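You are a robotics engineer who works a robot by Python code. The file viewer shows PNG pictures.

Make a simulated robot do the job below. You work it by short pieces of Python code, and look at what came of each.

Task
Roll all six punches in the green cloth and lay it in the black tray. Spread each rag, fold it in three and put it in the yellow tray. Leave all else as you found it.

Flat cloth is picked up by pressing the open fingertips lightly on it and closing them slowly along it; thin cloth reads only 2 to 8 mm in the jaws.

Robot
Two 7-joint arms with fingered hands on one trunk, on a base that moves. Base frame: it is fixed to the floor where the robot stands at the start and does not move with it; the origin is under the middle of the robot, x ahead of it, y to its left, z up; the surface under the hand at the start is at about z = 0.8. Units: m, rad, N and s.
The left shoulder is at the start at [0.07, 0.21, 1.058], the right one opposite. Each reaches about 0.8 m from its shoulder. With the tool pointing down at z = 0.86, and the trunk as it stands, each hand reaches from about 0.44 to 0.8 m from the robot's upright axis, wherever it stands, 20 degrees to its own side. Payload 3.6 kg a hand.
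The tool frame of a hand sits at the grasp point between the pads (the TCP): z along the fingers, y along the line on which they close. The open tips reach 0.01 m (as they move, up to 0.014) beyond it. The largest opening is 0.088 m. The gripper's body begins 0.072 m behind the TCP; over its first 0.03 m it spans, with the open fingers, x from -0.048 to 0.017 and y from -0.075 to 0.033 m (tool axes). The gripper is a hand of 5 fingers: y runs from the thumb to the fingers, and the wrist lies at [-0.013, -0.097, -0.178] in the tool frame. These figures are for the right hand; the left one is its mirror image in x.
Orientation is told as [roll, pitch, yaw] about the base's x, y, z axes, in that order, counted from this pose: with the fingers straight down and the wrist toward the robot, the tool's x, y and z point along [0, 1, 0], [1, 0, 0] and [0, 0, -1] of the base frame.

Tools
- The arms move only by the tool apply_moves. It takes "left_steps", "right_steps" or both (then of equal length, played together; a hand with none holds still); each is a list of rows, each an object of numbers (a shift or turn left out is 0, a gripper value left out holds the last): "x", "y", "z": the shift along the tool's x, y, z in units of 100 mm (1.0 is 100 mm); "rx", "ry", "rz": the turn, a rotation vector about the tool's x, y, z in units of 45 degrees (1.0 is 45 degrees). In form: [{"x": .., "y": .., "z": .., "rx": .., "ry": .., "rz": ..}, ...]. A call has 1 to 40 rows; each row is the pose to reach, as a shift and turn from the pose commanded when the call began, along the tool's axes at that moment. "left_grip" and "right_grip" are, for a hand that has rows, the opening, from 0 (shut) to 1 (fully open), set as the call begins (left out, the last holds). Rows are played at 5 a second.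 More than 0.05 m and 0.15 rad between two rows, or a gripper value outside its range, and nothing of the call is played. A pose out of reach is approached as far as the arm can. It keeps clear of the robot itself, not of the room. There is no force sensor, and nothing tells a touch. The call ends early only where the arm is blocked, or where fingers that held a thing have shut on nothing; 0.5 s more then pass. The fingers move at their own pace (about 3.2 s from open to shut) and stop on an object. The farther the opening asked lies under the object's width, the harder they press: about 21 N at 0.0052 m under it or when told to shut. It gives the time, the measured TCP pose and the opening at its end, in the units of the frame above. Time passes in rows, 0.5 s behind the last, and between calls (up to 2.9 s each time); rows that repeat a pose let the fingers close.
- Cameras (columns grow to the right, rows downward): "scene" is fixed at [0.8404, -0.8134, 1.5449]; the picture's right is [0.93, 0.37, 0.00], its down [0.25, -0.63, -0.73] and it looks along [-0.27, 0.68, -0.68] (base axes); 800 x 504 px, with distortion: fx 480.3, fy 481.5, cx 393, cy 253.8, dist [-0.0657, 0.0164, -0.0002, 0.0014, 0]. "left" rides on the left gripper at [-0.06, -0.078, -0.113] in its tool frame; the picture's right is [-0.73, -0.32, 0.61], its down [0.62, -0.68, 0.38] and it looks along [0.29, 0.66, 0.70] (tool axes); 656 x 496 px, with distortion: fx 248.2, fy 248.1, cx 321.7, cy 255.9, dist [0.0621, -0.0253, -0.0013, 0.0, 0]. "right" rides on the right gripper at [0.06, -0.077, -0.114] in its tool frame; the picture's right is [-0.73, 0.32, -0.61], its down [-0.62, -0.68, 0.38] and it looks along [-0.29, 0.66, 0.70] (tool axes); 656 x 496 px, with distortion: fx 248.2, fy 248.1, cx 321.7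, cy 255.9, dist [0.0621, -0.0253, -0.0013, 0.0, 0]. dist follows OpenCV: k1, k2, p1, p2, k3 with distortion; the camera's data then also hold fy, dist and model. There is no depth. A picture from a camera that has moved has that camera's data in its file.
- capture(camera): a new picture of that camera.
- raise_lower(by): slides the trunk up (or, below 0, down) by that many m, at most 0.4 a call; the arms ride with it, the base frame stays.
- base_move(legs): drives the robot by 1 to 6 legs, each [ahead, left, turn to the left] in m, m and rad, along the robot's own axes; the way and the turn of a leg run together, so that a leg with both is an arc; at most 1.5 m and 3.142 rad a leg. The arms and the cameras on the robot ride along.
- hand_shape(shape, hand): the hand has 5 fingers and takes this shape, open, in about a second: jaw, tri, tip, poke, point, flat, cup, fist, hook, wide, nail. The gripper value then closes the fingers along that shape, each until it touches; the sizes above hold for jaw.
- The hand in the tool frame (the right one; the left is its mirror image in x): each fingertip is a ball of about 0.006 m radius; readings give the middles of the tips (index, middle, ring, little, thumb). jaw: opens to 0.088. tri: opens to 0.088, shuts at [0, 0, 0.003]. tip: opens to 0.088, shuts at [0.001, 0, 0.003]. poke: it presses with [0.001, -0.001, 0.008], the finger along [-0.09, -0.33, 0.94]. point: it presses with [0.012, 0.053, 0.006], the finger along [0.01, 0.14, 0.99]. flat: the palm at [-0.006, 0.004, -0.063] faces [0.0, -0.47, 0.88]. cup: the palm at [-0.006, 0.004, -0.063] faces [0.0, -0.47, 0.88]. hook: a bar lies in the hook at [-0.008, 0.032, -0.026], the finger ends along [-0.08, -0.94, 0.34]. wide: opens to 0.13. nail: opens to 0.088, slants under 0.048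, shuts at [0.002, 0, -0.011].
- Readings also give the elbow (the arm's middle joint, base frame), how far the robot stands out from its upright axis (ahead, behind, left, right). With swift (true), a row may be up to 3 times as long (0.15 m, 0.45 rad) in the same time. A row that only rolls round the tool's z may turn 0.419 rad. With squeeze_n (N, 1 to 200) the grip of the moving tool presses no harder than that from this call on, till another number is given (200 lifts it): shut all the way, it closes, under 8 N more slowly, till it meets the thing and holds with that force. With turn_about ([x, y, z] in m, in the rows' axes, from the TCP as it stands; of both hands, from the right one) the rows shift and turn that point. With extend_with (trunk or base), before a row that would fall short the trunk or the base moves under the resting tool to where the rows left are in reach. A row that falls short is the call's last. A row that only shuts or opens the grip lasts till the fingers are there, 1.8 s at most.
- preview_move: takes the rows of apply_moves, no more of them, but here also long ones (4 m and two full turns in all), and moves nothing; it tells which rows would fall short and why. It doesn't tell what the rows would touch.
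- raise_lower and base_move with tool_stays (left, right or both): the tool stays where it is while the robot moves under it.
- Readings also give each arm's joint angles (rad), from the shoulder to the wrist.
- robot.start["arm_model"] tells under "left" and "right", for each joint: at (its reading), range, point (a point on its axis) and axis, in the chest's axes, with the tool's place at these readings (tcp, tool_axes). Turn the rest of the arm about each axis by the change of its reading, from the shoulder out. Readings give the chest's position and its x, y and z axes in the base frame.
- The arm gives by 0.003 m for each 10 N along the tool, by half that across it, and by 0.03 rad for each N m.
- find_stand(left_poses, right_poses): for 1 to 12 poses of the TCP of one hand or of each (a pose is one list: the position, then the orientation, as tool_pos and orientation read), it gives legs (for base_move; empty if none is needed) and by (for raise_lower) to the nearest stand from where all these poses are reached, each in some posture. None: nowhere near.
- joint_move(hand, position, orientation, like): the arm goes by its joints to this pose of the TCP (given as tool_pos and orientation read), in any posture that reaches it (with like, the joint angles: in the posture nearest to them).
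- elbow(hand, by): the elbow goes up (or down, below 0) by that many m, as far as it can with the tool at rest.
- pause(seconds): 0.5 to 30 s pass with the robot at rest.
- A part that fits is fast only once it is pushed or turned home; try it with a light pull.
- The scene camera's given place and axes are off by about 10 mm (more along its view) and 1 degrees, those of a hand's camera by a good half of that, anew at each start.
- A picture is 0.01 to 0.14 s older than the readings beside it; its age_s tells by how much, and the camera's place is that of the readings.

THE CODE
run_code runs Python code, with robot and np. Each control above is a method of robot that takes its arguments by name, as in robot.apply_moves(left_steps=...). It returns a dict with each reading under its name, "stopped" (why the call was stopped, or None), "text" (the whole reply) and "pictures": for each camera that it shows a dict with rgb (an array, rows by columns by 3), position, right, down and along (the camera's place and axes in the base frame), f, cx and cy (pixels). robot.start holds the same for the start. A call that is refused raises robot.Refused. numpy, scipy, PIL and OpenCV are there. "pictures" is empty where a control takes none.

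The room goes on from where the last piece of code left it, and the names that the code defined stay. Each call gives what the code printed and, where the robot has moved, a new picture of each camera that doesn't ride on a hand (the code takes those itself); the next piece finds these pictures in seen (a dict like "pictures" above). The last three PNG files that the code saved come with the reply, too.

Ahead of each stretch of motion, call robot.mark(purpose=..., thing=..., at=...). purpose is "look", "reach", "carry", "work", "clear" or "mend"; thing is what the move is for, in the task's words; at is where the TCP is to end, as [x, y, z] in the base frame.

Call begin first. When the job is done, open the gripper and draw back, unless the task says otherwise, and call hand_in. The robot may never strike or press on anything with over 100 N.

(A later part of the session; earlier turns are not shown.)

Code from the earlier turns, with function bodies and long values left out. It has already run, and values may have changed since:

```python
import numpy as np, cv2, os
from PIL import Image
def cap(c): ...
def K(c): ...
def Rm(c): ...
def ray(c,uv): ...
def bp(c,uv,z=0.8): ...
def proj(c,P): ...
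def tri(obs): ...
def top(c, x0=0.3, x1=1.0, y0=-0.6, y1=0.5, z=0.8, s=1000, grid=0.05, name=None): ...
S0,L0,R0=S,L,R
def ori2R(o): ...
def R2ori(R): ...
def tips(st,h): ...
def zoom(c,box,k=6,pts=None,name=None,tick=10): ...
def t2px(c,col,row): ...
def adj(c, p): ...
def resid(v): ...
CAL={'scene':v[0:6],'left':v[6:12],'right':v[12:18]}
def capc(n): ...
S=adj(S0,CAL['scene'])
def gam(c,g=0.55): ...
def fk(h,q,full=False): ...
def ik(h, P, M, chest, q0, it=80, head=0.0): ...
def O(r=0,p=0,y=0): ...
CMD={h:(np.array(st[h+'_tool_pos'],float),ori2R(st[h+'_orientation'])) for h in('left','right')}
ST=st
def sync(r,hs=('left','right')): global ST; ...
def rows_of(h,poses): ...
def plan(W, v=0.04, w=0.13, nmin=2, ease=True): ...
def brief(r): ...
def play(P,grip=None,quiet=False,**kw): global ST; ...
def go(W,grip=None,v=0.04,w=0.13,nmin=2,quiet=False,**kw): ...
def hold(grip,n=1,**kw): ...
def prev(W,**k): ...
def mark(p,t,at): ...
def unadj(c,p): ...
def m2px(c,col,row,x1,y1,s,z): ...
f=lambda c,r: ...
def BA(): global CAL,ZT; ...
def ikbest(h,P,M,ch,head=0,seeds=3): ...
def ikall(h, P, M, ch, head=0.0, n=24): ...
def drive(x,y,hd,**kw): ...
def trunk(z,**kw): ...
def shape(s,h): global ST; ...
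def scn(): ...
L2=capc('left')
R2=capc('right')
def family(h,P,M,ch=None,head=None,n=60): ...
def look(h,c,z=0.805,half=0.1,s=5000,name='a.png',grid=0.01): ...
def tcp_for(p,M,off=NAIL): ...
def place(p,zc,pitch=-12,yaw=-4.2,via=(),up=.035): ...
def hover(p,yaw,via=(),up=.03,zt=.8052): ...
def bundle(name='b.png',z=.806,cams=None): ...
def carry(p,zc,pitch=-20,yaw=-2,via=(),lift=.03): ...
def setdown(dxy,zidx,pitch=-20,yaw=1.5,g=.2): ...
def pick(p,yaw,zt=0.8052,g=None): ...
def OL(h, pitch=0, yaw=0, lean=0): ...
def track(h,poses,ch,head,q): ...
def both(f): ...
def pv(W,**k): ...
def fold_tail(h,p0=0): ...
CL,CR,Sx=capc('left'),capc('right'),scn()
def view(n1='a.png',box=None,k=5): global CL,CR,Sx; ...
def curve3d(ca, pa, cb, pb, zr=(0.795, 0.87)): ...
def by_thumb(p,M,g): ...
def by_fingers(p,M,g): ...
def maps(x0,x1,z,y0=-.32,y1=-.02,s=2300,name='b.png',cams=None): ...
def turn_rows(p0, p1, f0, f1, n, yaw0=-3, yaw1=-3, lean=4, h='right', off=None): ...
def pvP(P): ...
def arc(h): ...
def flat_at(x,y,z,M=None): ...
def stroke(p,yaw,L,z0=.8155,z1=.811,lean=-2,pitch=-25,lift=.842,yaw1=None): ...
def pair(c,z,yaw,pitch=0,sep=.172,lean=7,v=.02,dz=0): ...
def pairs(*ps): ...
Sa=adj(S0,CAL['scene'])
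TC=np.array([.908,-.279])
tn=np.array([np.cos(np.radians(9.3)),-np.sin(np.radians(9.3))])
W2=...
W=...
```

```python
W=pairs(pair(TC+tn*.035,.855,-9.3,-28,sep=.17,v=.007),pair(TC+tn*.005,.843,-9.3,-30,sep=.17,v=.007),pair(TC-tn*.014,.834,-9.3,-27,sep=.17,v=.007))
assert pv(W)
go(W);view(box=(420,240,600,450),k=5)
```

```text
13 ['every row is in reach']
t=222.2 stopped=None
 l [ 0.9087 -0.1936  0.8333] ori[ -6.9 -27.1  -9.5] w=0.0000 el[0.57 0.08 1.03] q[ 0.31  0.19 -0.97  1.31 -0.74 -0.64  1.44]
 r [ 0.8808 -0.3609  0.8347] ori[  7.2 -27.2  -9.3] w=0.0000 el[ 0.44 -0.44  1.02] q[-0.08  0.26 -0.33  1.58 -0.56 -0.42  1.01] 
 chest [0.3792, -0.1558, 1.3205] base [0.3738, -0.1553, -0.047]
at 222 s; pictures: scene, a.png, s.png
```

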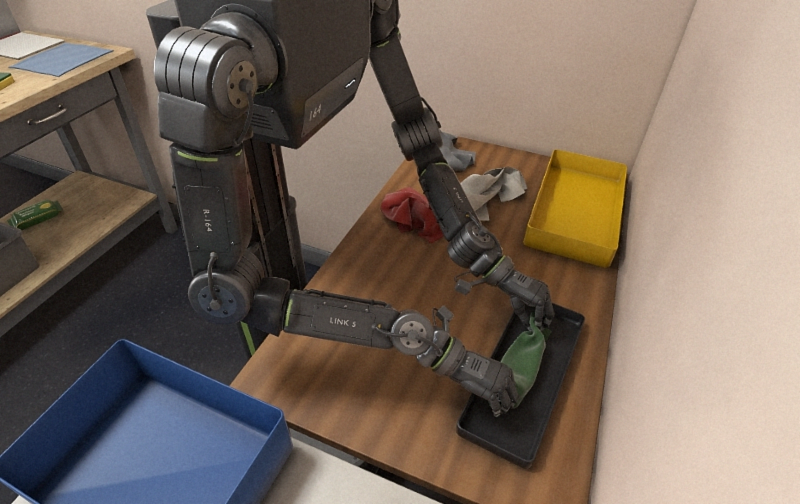

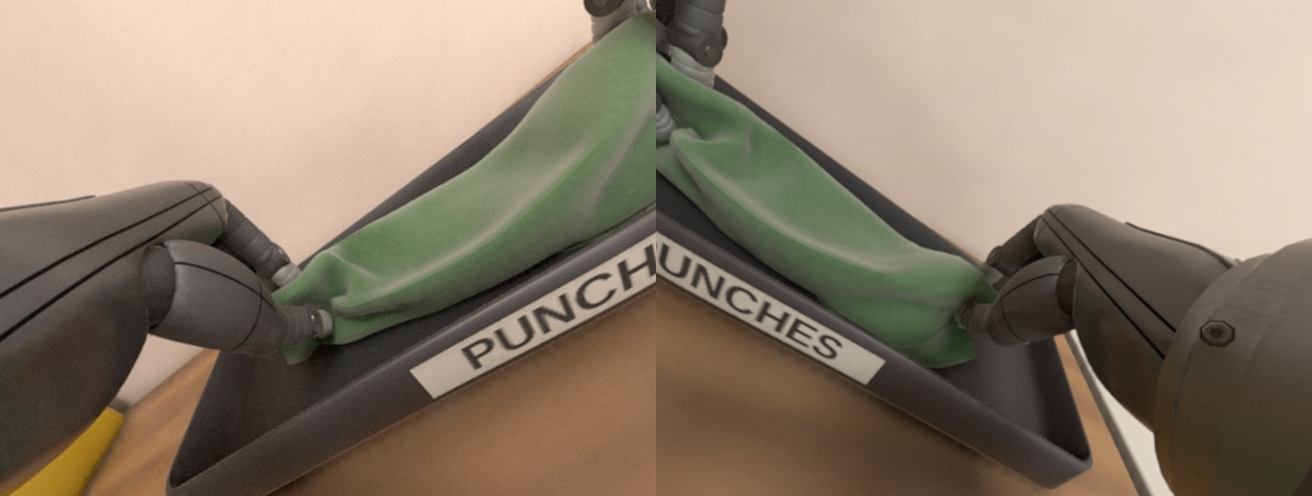

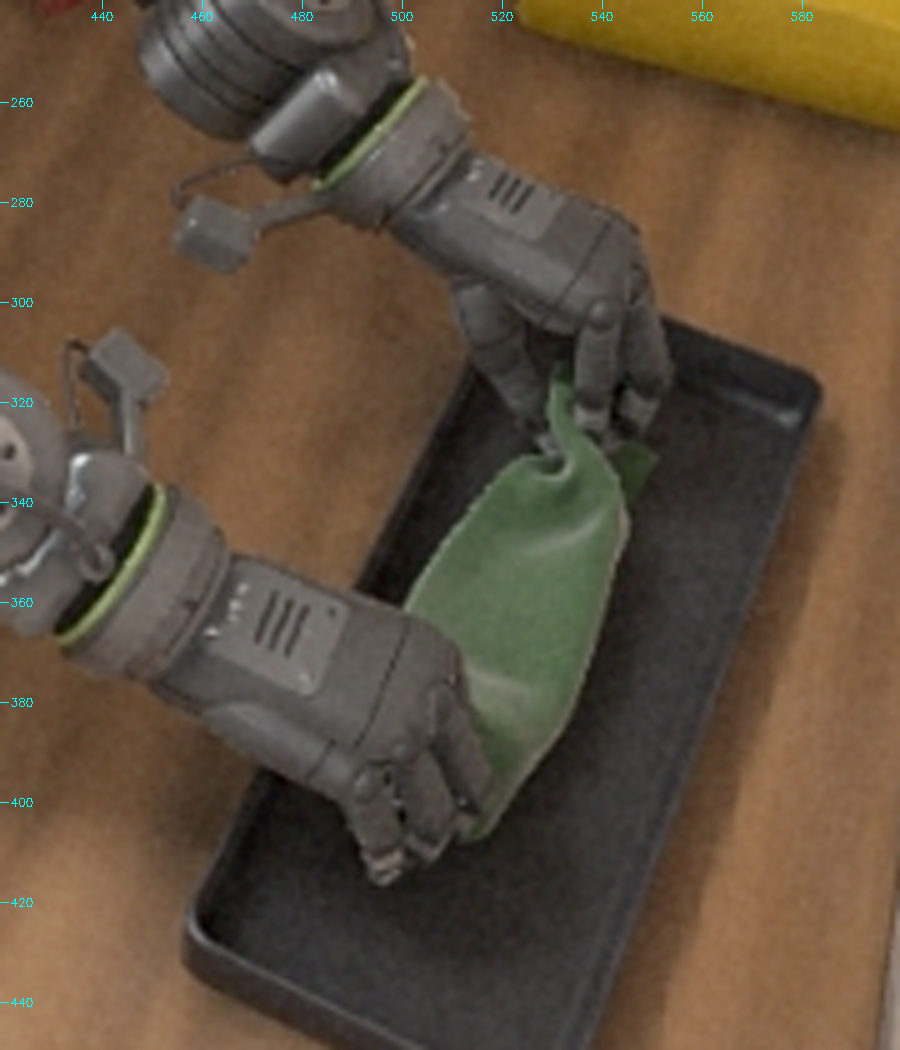

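```python
W=pairs(pair(TC-tn*.012,.820,-9.3,-12,sep=.172,v=.006))
W2=pairs(pair(TC-tn*.012,.86,-9.3,-10,sep=.19,v=.015),pair(TC-tn*.05,.93,-9.3,-5,sep=.24,v=.03))
assert pv({h:W[h]+W2[h] for h in W})
go(W,quiet=True)
mark('clear','green cloth roll',W2['right'][-1][0])
hold({'left':.42,'right':.42},2,quiet=True)
go(W2);view(box=(440,270,600,470),k=5);maps(.78,1.03,.812,y0=-.47,y1=-.08,s=1800)
```

```text
9 ['every row is in reach']
t=227.0 stopped=None
 l [ 0.8788 -0.1536  0.9299] ori[-7.1 -5.1 -9.5] w=0.0357 el[0.62 0.15 1.08] q[ 0.51  0.42 -1.    1.81  0.13 -1.18  1.  ]
 r [ 0.8395 -0.3898  0.9302] ori[ 6.8 -5.1 -9.4] w=0.0371 el[ 0.47 -0.54  1.07] q[ 0.05  0.64 -0.42  2.04  0.18 -1.13  0.82] 
 chest [0.3794, -0.1558, 1.3206] base [0.3738, -0.1553, -0.047]
at 227 s; pictures: scene, a.png, s.png, b.png
```

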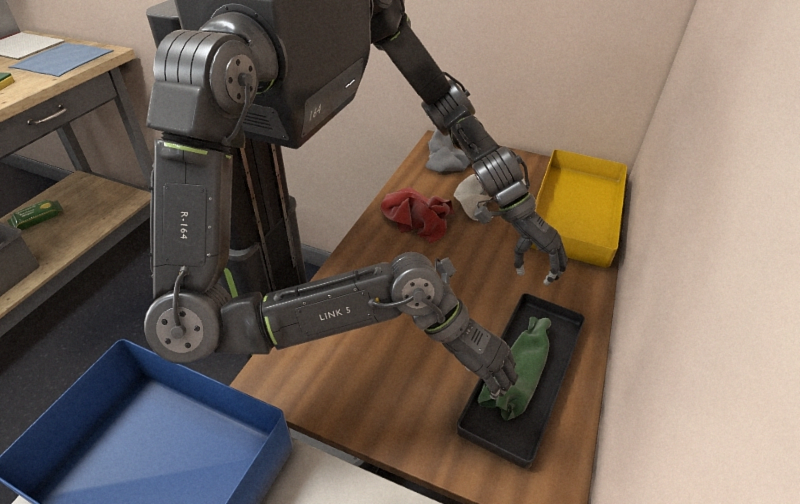

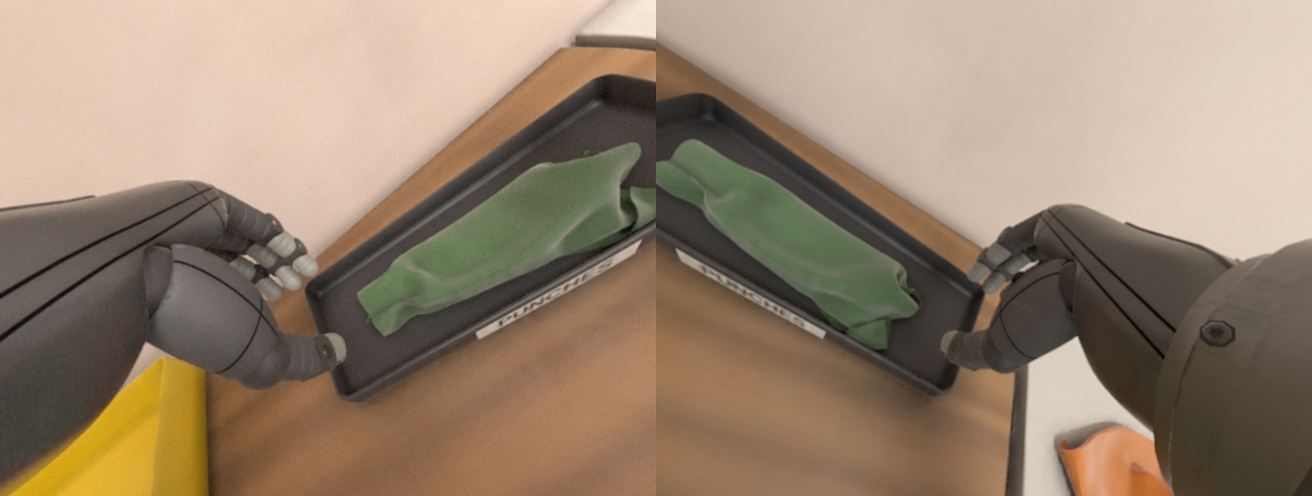

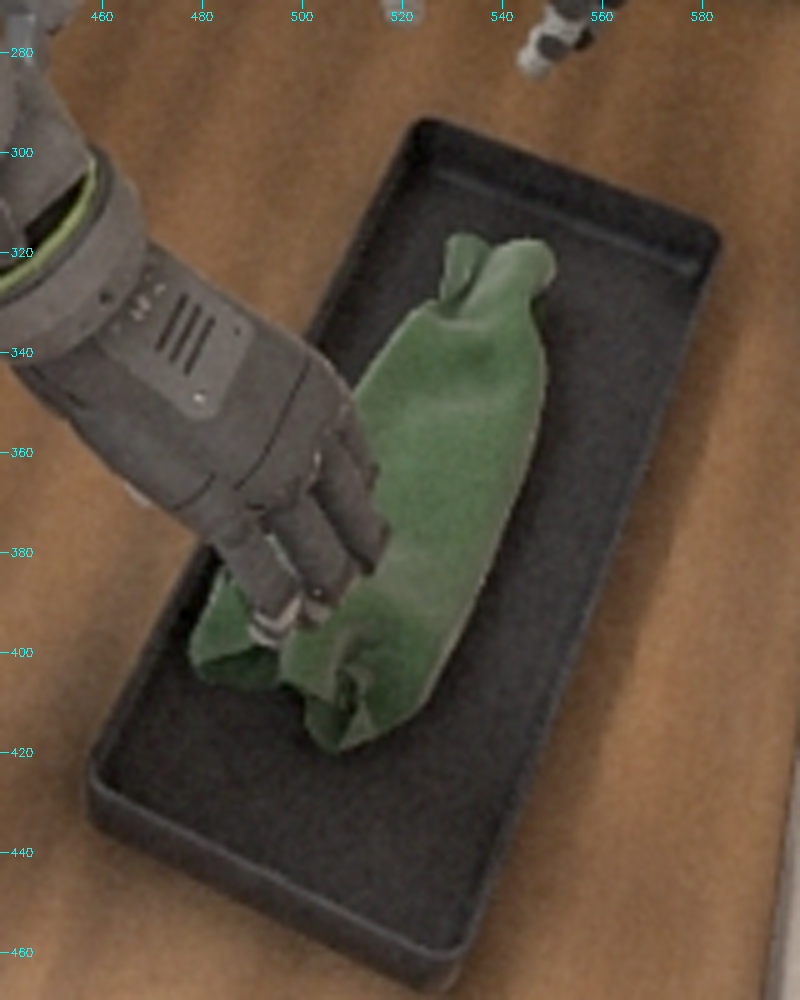

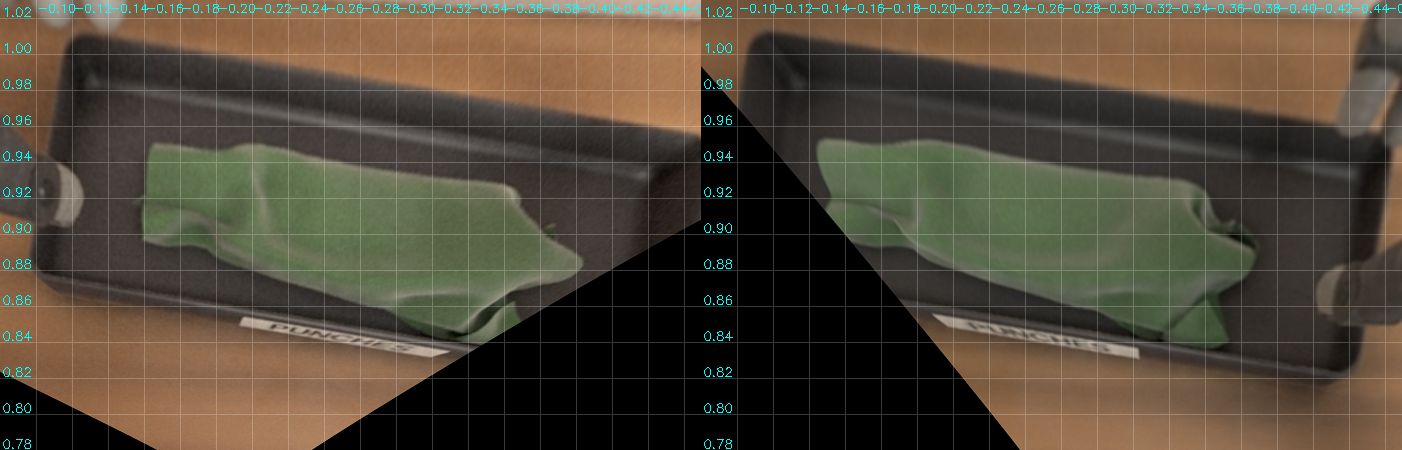

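```python
Image.fromarray(cv2.resize(R2['rgb'],None,fx=2,fy=2,interpolation=cv2.INTER_CUBIC)).save('a.png')
zoom(CR,(370,390,540,496),6,name='b.png',tick=20)
top(S,0.42,0.88,-0.05,0.56,name='c.png',s=2300,z=.81,grid=.02);
```

```text
at 227 s; pictures: a.png, b.png, c.png
```

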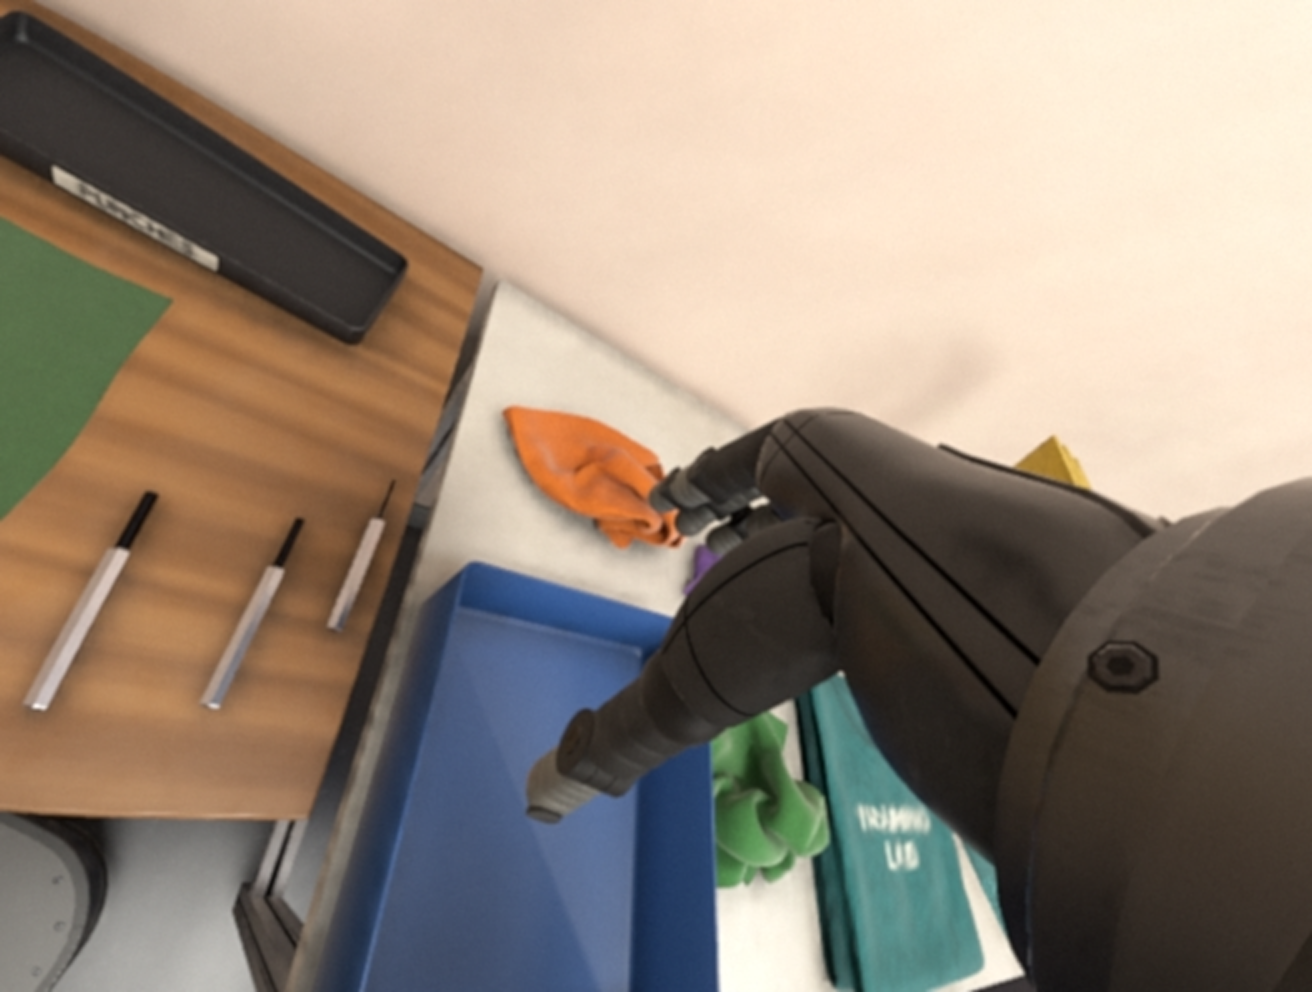

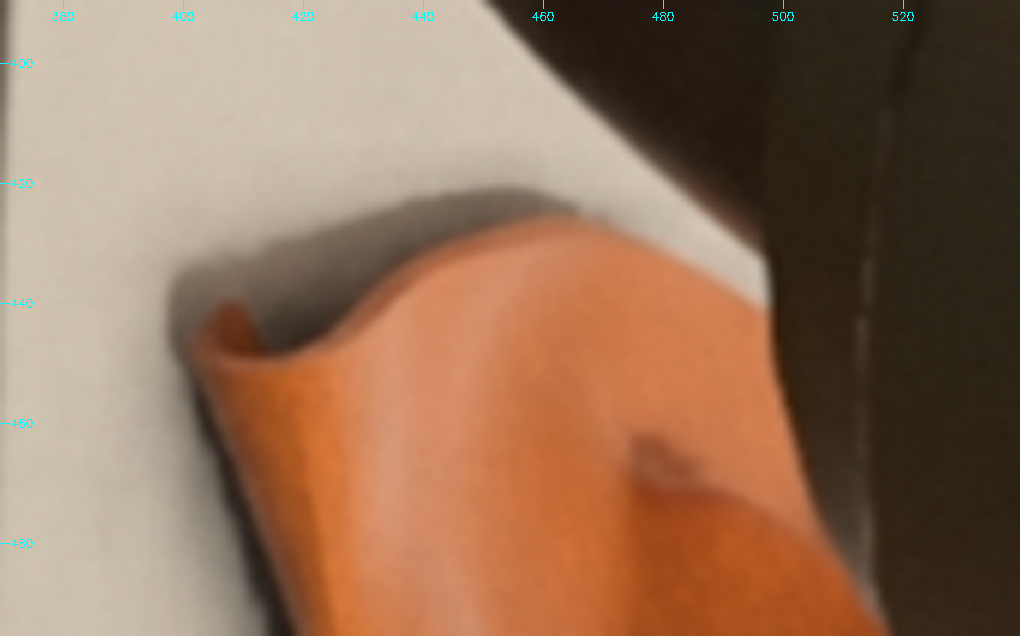

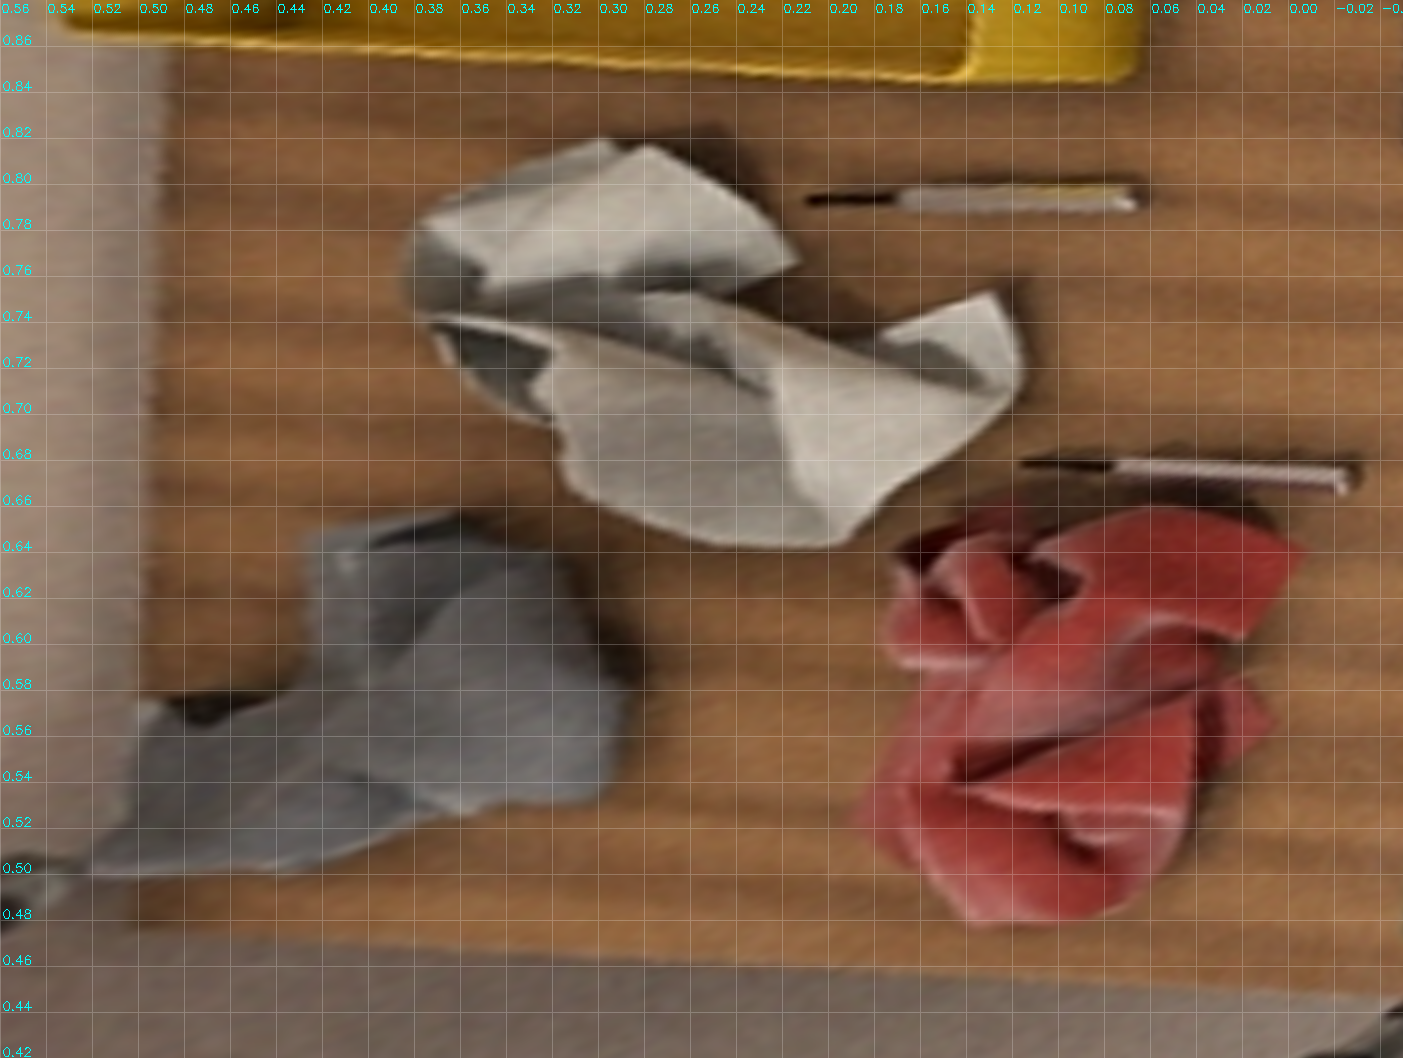

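```python
L0c=adj(L0,CAL['left'])
zoom(gam(L0c,.8),(360,220,560,440),5,name='a.png',tick=20)
zoom(gam(scn(),.8),(370,170,470,255),12,name='b.png')
zoom(gam(L0c,.9),(220,220,400,496),4,name='c.png',tick=20);
```

```text
at 227 s; pictures: a.png, b.png, c.png
```

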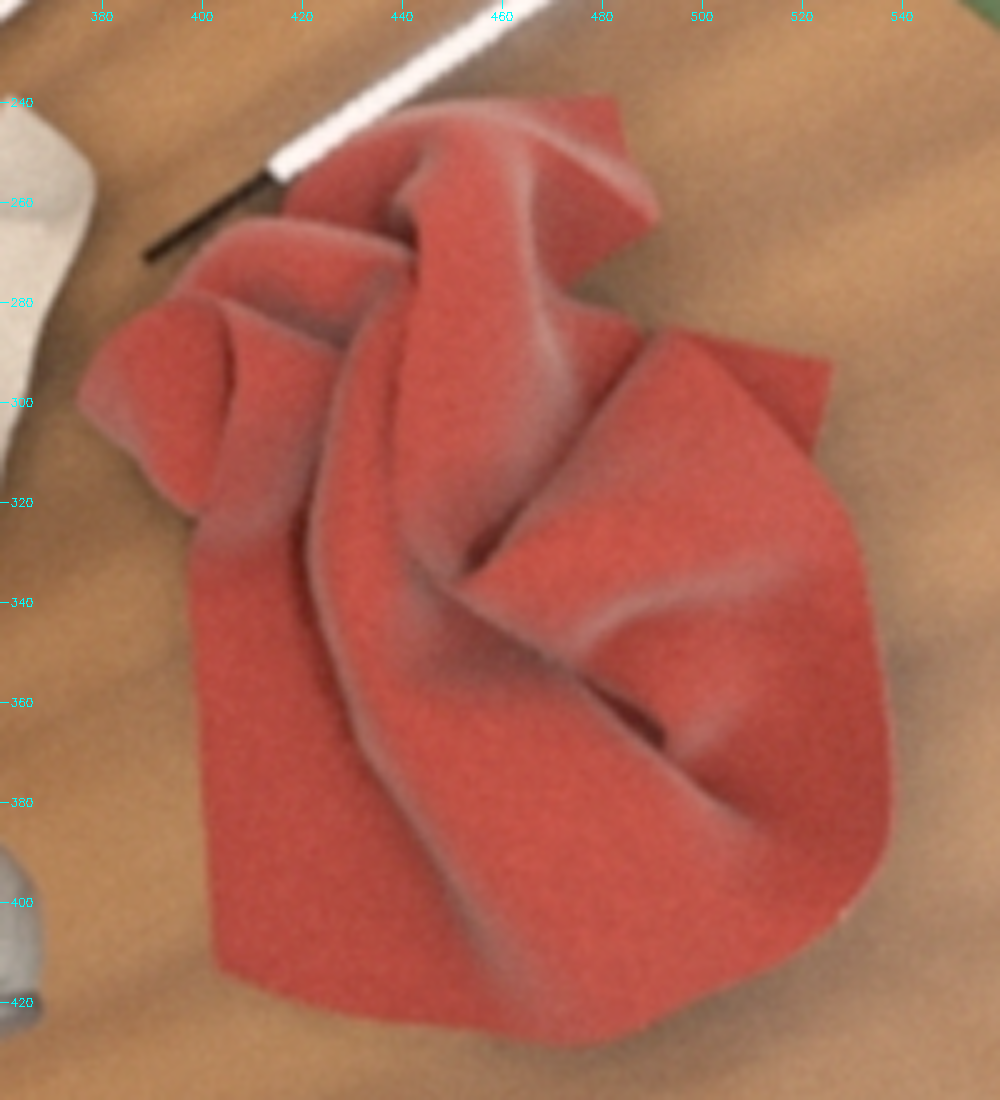

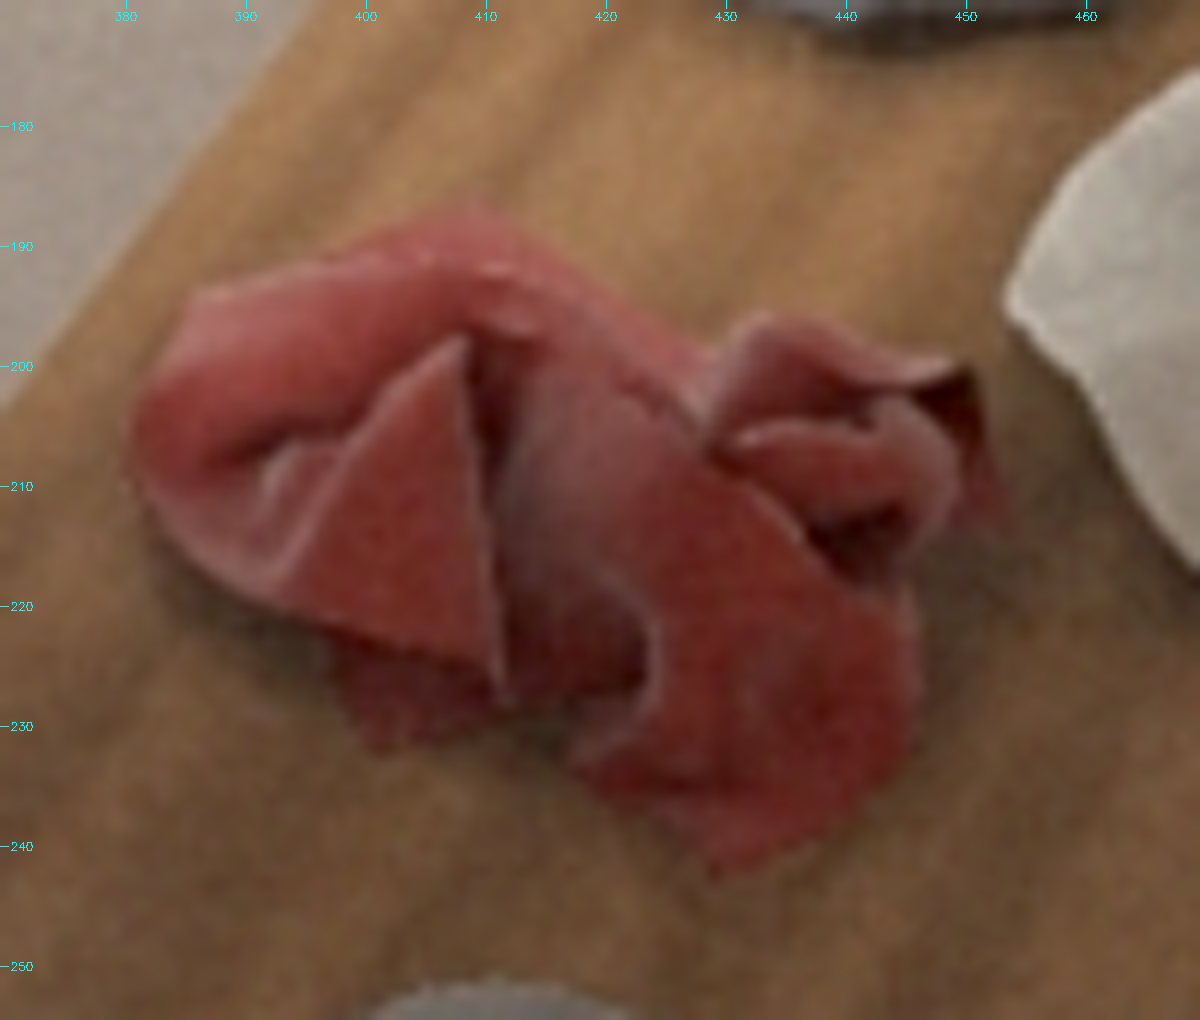

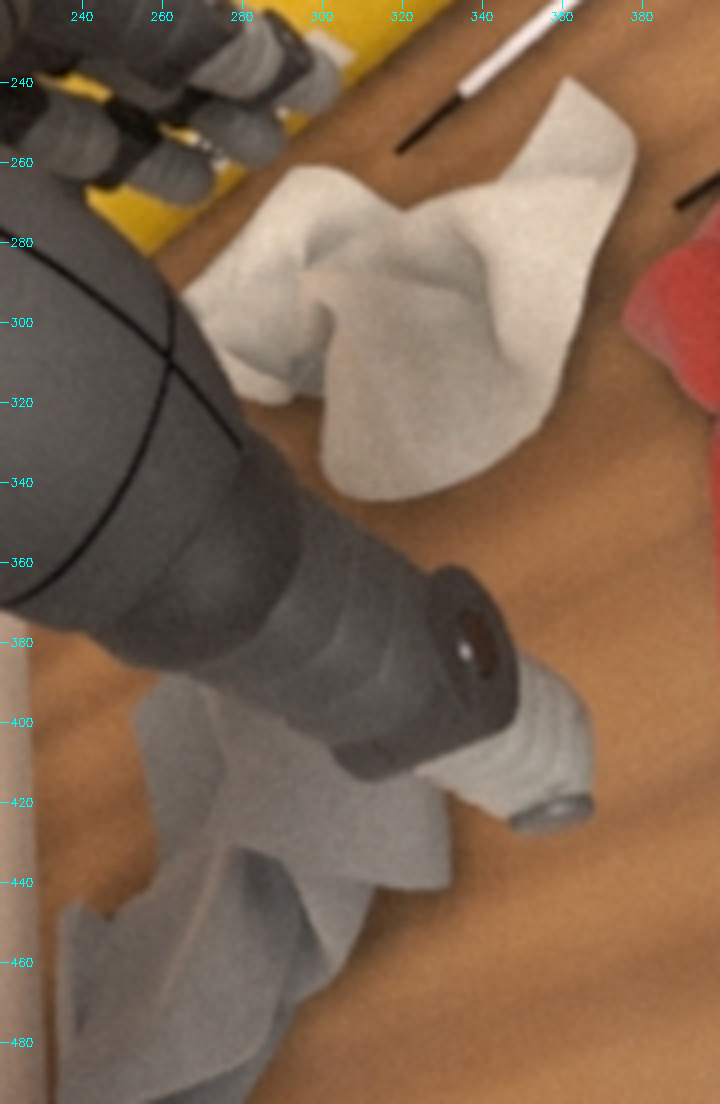

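```python
mark('reach','red rag',(.523,.185,.81))
drive(.28,-.08,-3)
Ml=OL('left',0,10,4)
W={'left':[((.66,.08,.92),OL('left',-3,0,5)),((.524,.184,.87),Ml)],'right':[((.72,-.31,.93),OL('right',-5,0,15)),((.69,-.28,.93),OL('right',-5,10,25))]}
assert pv(W)
go(W,{'left':.36,'right':.55});view(box=(360,150,500,260),k=8)
maps(.44,.70,.802,y0=-.03,y1=.27,cams=(CL,Sx))
```

```text
t=229.0 stopped=None
 l [ 0.7859 -0.0828  0.9296] ori[-7.1 -5.  -9.9] w=0.0357 el[0.53 0.22 1.08] q[ 0.51  0.42 -1.    1.81  0.13 -1.18  1.  ]
 r [ 0.7451 -0.3186  0.9297] ori[ 6.8 -5.  -9.8] w=0.0371 el[ 0.37 -0.47  1.07] q[ 0.05  0.64 -0.42  2.03  0.18 -1.13  0.82] 
 chest [0.2865, -0.0819, 1.3206] base [0.2827, -0.0824, -0.058]
11 ['every row is in reach']
t=232.5 stopped=None
 l [0.5238 0.1851 0.8698] ori[-3.9  0.  10. ] w=0.0319 el[0.36 0.42 1.22] q[-0.44  1.31 -0.88  2.34 -0.48 -1.04  1.91]
 r [ 0.6893 -0.2797  0.9295] ori[24.9 -5.1 10.1] w=0.0467 el[ 0.34 -0.53  1.12] q[-0.05  0.91 -0.46  2.04  0.82 -0.65  0.51] 
 chest [0.2843, -0.0804, 1.3208] base [0.2827, -0.0824, -0.058]
at 232 s; pictures: scene, a.png, s.png, b.png
```

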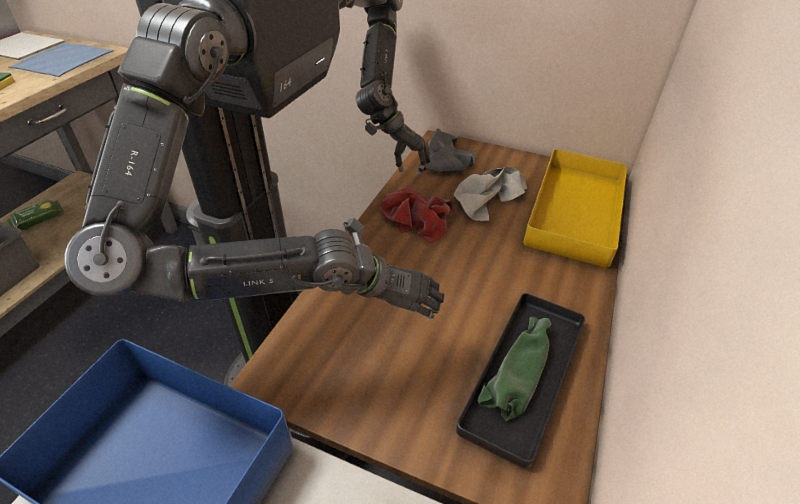

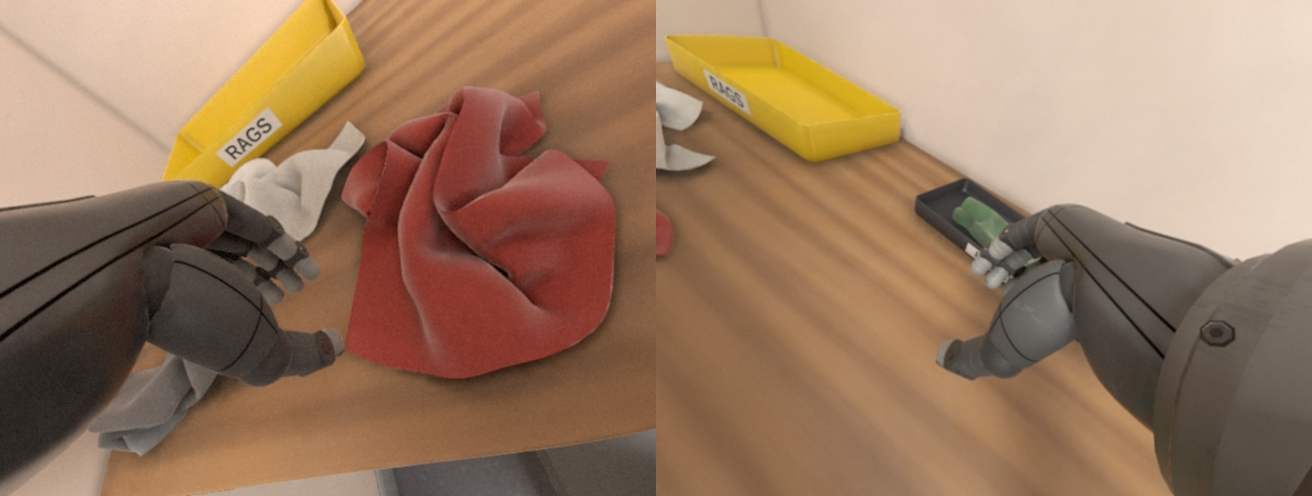

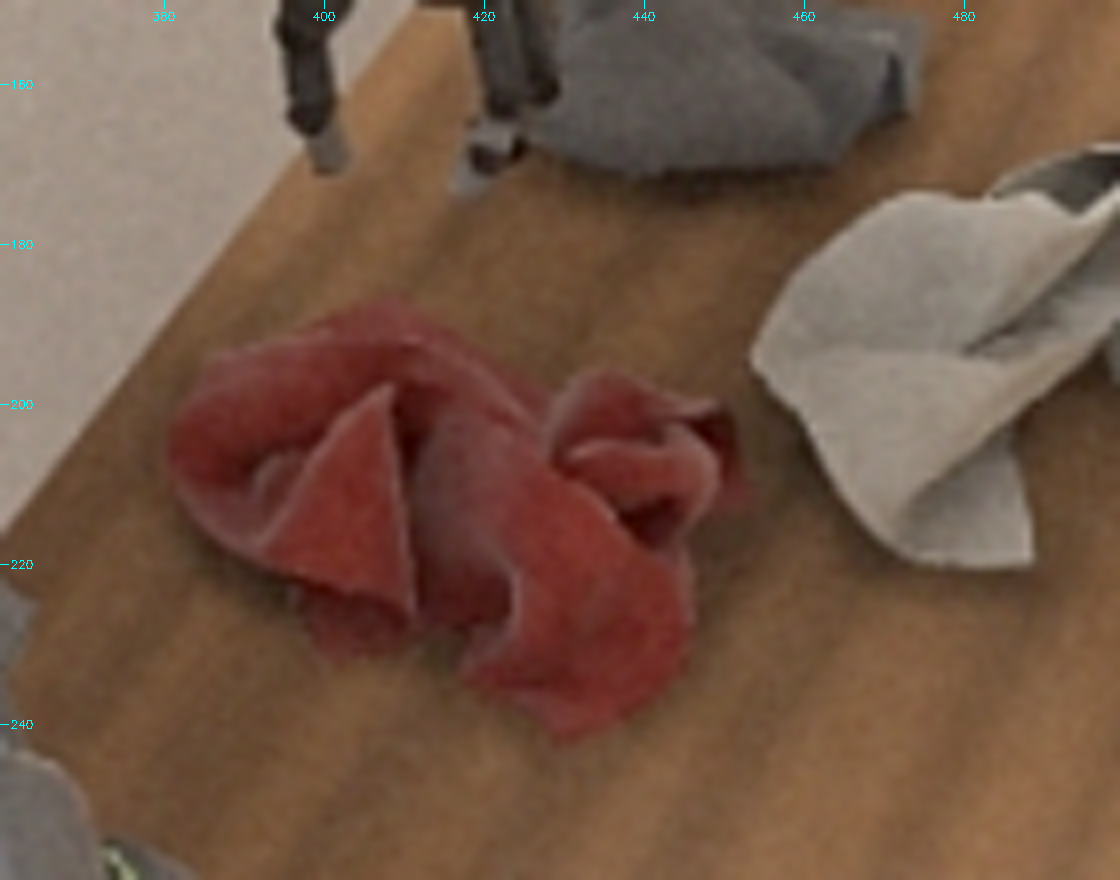

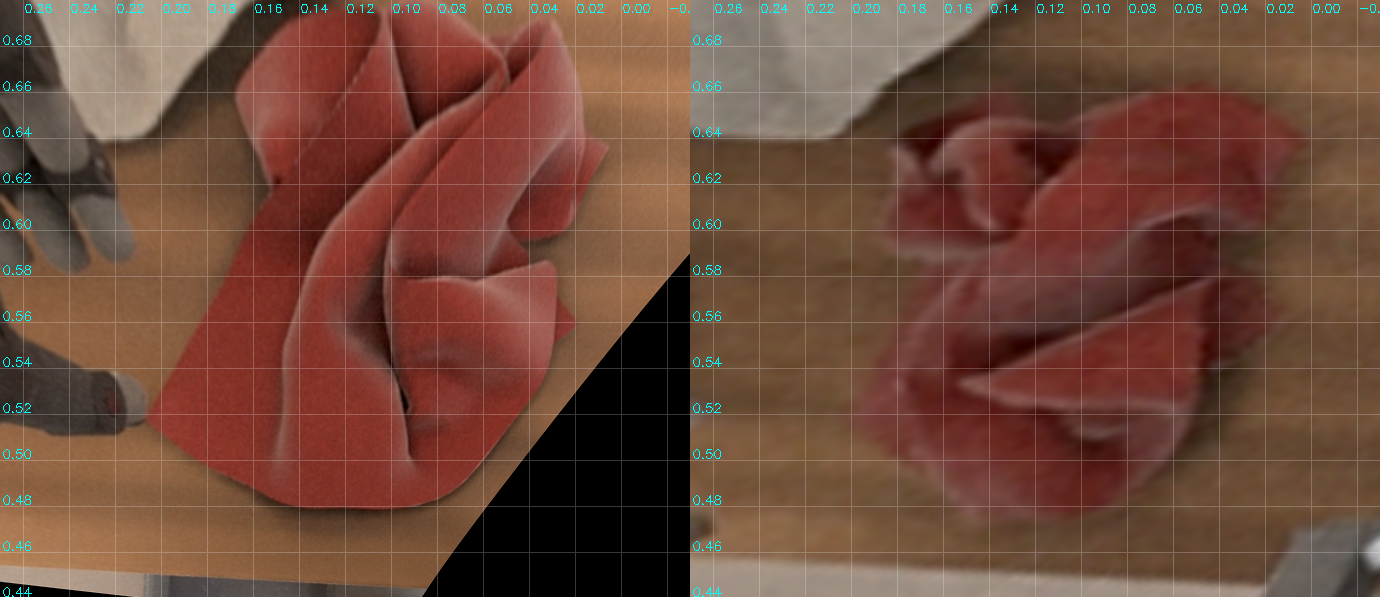

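```python
view()
print(CMD)
```

```text
{'left': (array([0.524, 0.184, 0.87 ]), array([[-0.1732,  0.9848,  0.0121],
       [ 0.9824,  0.1736, -0.0687],
       [-0.0698, -0.    , -0.9976]])), 'right': (array([ 0.69, -0.28,  0.93]), array([[-0.1937,  0.9811,  0.0044],
       [ 0.8861,  0.173 ,  0.4299],
       [ 0.421 ,  0.0872, -0.9029]]))}
at 232 s; pictures: a.png
```

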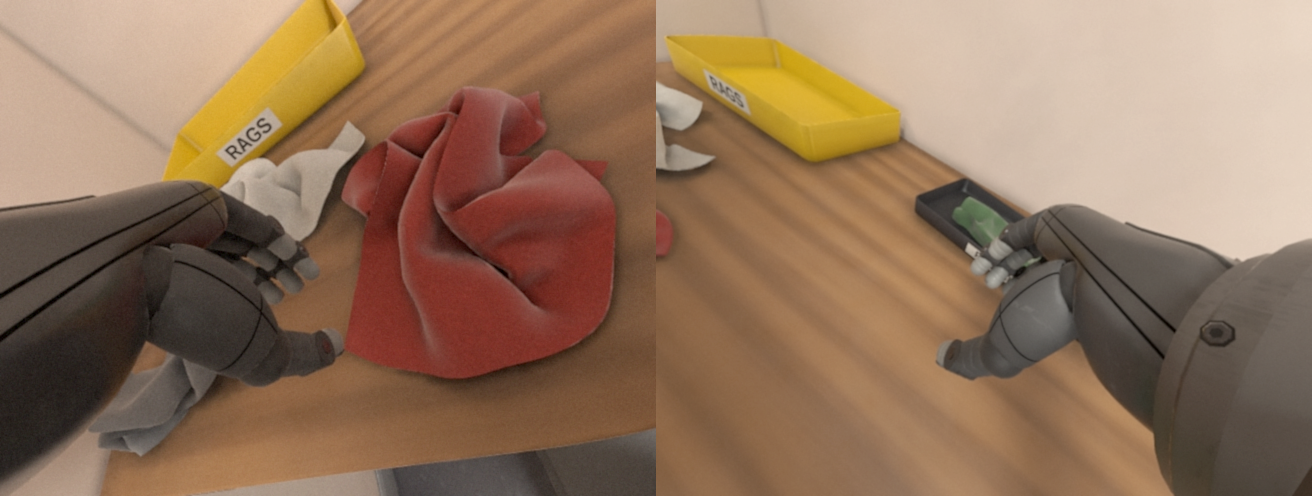

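```python
im=top(gam(CL,.8),.43,.75,-.05,.3,z=.802,s=2400,grid=.02)
def pix(p,x1=.75,y1=.3,s=2400): return (int((y1-p[1])*s),int((x1-p[0])*s))
for t in tips(ST,'left'): cv2.circle(im,pix(t),8,(0,255,0),2)
Image.fromarray(im).save('b.png')
zoom(gam(Sx,.8),(200,20,640,330),3,name='s.png',tick=20)
print(tips(ST,'left')); print(ST['text'])
```

```text
[[0.5464 0.1833 0.866 ]
 [0.5431 0.1974 0.8658]
 [0.5415 0.2115 0.8679]
 [0.5411 0.2251 0.8769]
 [0.5017 0.1804 0.8679]]
t: 232.5
left_tool_pos: [0.5238, 0.1851, 0.8698]
left_orientation: [-0.068, 0.0, 0.175]
left_width: 0.0319
left_shape: jaw
left_fingertips: [[-0.0054, 0.0219, 0.0042], [0.009, 0.0211, 0.0034], [0.023, 0.022, 0.0003], [0.0358, 0.024, -0.0096], [-0.0006, -0.0226, 0.0019]]
left_joint angles: [-0.438, 1.309, -0.878, 2.337, -0.485, -1.044, 1.911]
left_elbow: [0.355, 0.417, 1.221]
right_tool_pos: [0.6893, -0.2797, 0.9295]
right_orientation: [0.435, -0.089, 0.176]
right_width: 0.0467
right_shape: jaw
right_fingertips: [[0.005, 0.0303, 0.0032], [-0.0084, 0.0305, 0.0031], [-0.0232, 0.0313, -0.0003], [-0.0368, 0.0321, -0.0101], [-0.0007, -0.0314, 0.0021]]
right_joint angles: [-0.051, 0.908, -0.464, 2.039, 0.817, -0.653, 0.511]
right_elbow: [0.344, -0.529, 1.121]
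left joints allow a turn about the tool's z of: [4.712, -0.524]
right joints allow a turn about the tool's z of: [0.873, -0.175]
trunk travel left (down, up): [-0.857, 0.083]
robot x, y, heading: [0.2827, -0.0824, -0.058]
stands out: [0.48, 0.27, 0.57, 0.52]
chest position: [0.2843, -0.0804, 1.3208]
chest axes: [[0.9985, -0.0556, -0.0009], [0.0556, 0.9985, -0.0002], [0.001, 0.0001, 1.0]]
at 232 s; pictures: b.png, s.png
```

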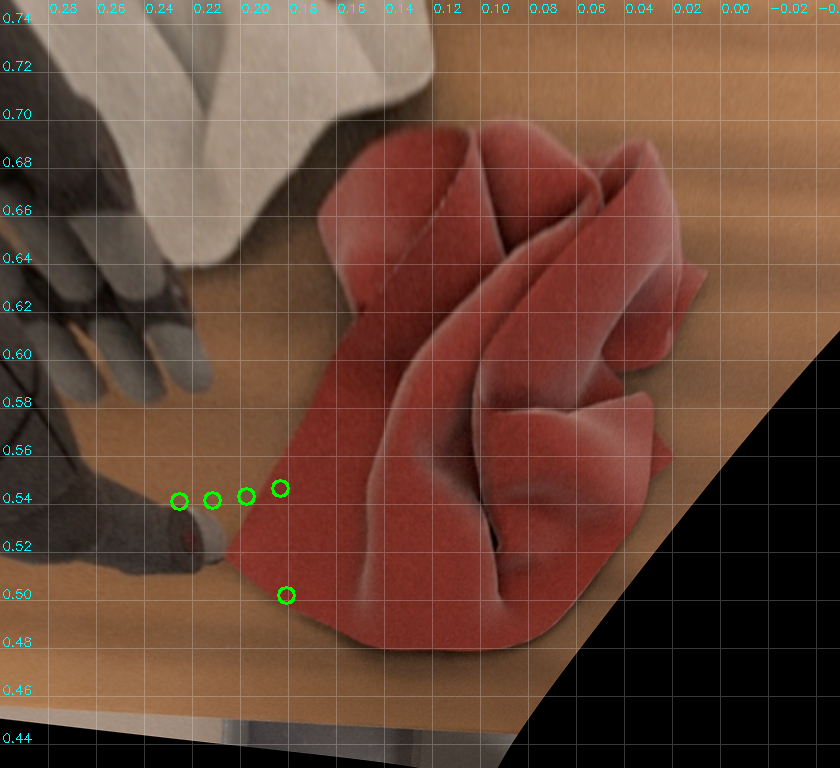

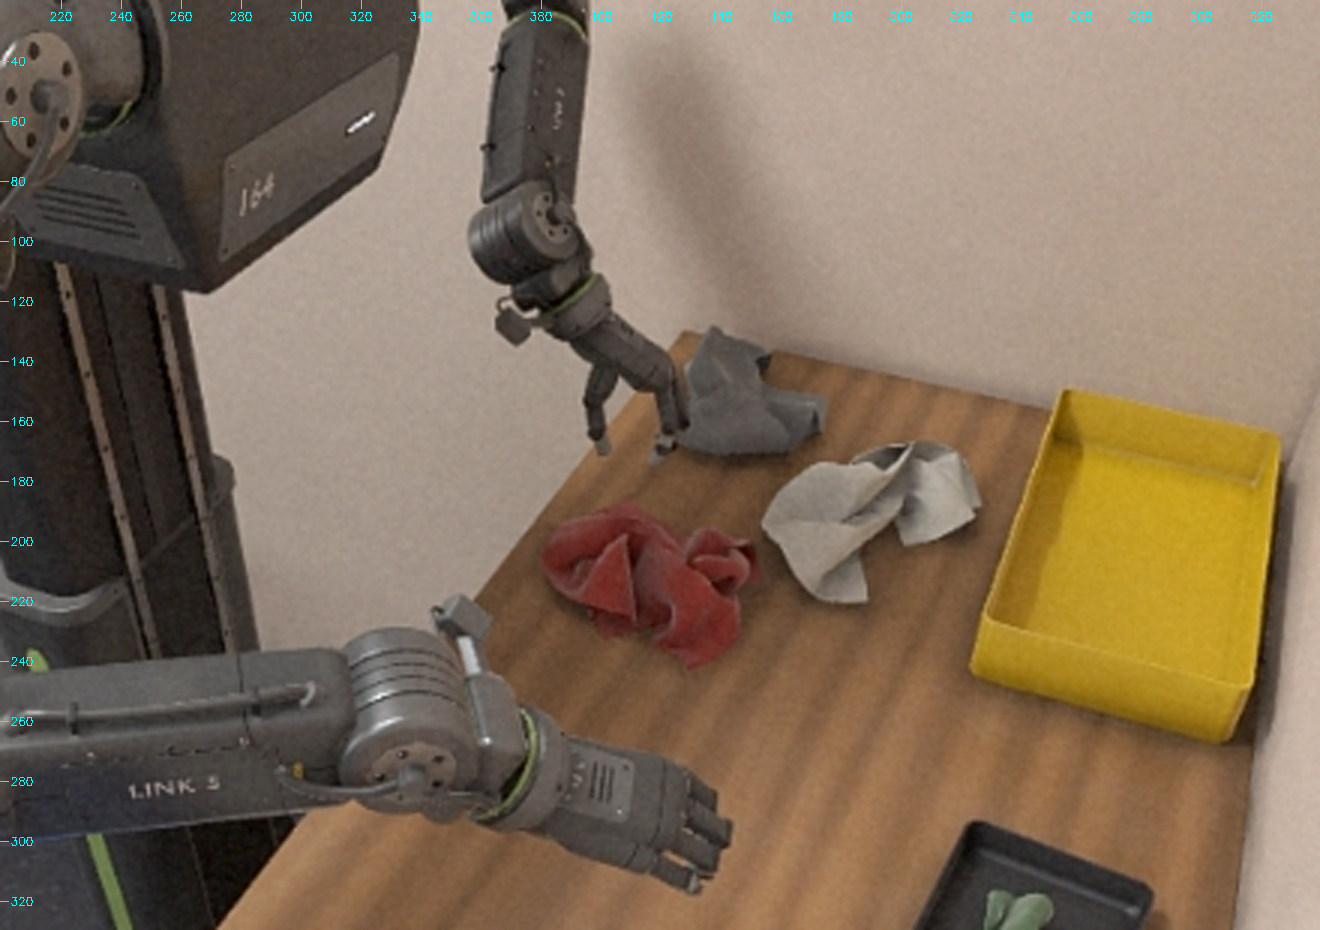

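```python
M=OL('left',0,10,4)
mark('reach','red rag',[.525,.181,.808])
go({'left':[([.525,.181,.822],M,.03),([.525,.181,.808],M,.008)]})
hold({'left':0},2,squeeze_n=7)
go({'left':[([.53,.175,.83],M,.012),([.545,.15,.89],OL('left',-4,6,4),.03)]})
view(box=(200,20,640,330),k=3)
```

```text
t=233.6 stopped=None
 l [0.5248 0.1817 0.8103] ori[-3.8 -0.2 10. ] w=0.0322 el[0.34 0.4  1.18] q[-0.41  1.13 -0.9   2.11 -0.55 -0.94  1.88]
 r [ 0.6889 -0.28    0.9295] ori[24.9 -5.1 10.1] w=0.0467 el[ 0.34 -0.53  1.12] q[-0.05  0.91 -0.46  2.04  0.82 -0.65  0.51] 
 chest [0.2838, -0.0807, 1.321] base [0.2827, -0.0824, -0.058]
t=236.0 stopped=None
 l [0.5237 0.1814 0.811 ] ori[-3.8  0.  10. ] w=0.0000 el[0.34 0.4  1.18] q[-0.41  1.13 -0.9   2.12 -0.54 -0.94  1.88]
 r [ 0.6883 -0.28    0.9301] ori[24.9 -5.1 10.1] w=0.0467 el[ 0.34 -0.53  1.12] q[-0.05  0.91 -0.46  2.04  0.81 -0.66  0.52] 
 chest [0.2831, -0.0812, 1.3208] base [0.2827, -0.0824, -0.058]
t=237.7 stopped=None
 l [0.5442 0.1508 0.8897] ori[-3.9 -3.8  6. ] w=0.0000 el[0.35 0.41 1.2 ] q[-0.37  1.23 -0.89  2.4  -0.49 -1.1   1.76]
 r [ 0.6892 -0.2794  0.93  ] ori[24.9 -5.1 10.1] w=0.0467 el[ 0.34 -0.53  1.12] q[-0.05  0.91 -0.46  2.04  0.82 -0.66  0.52] 
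 chest [0.2844, -0.0805, 1.3206] base [0.2827, -0.0824, -0.058]
at 238 s; pictures: scene, a.png, s.png
```

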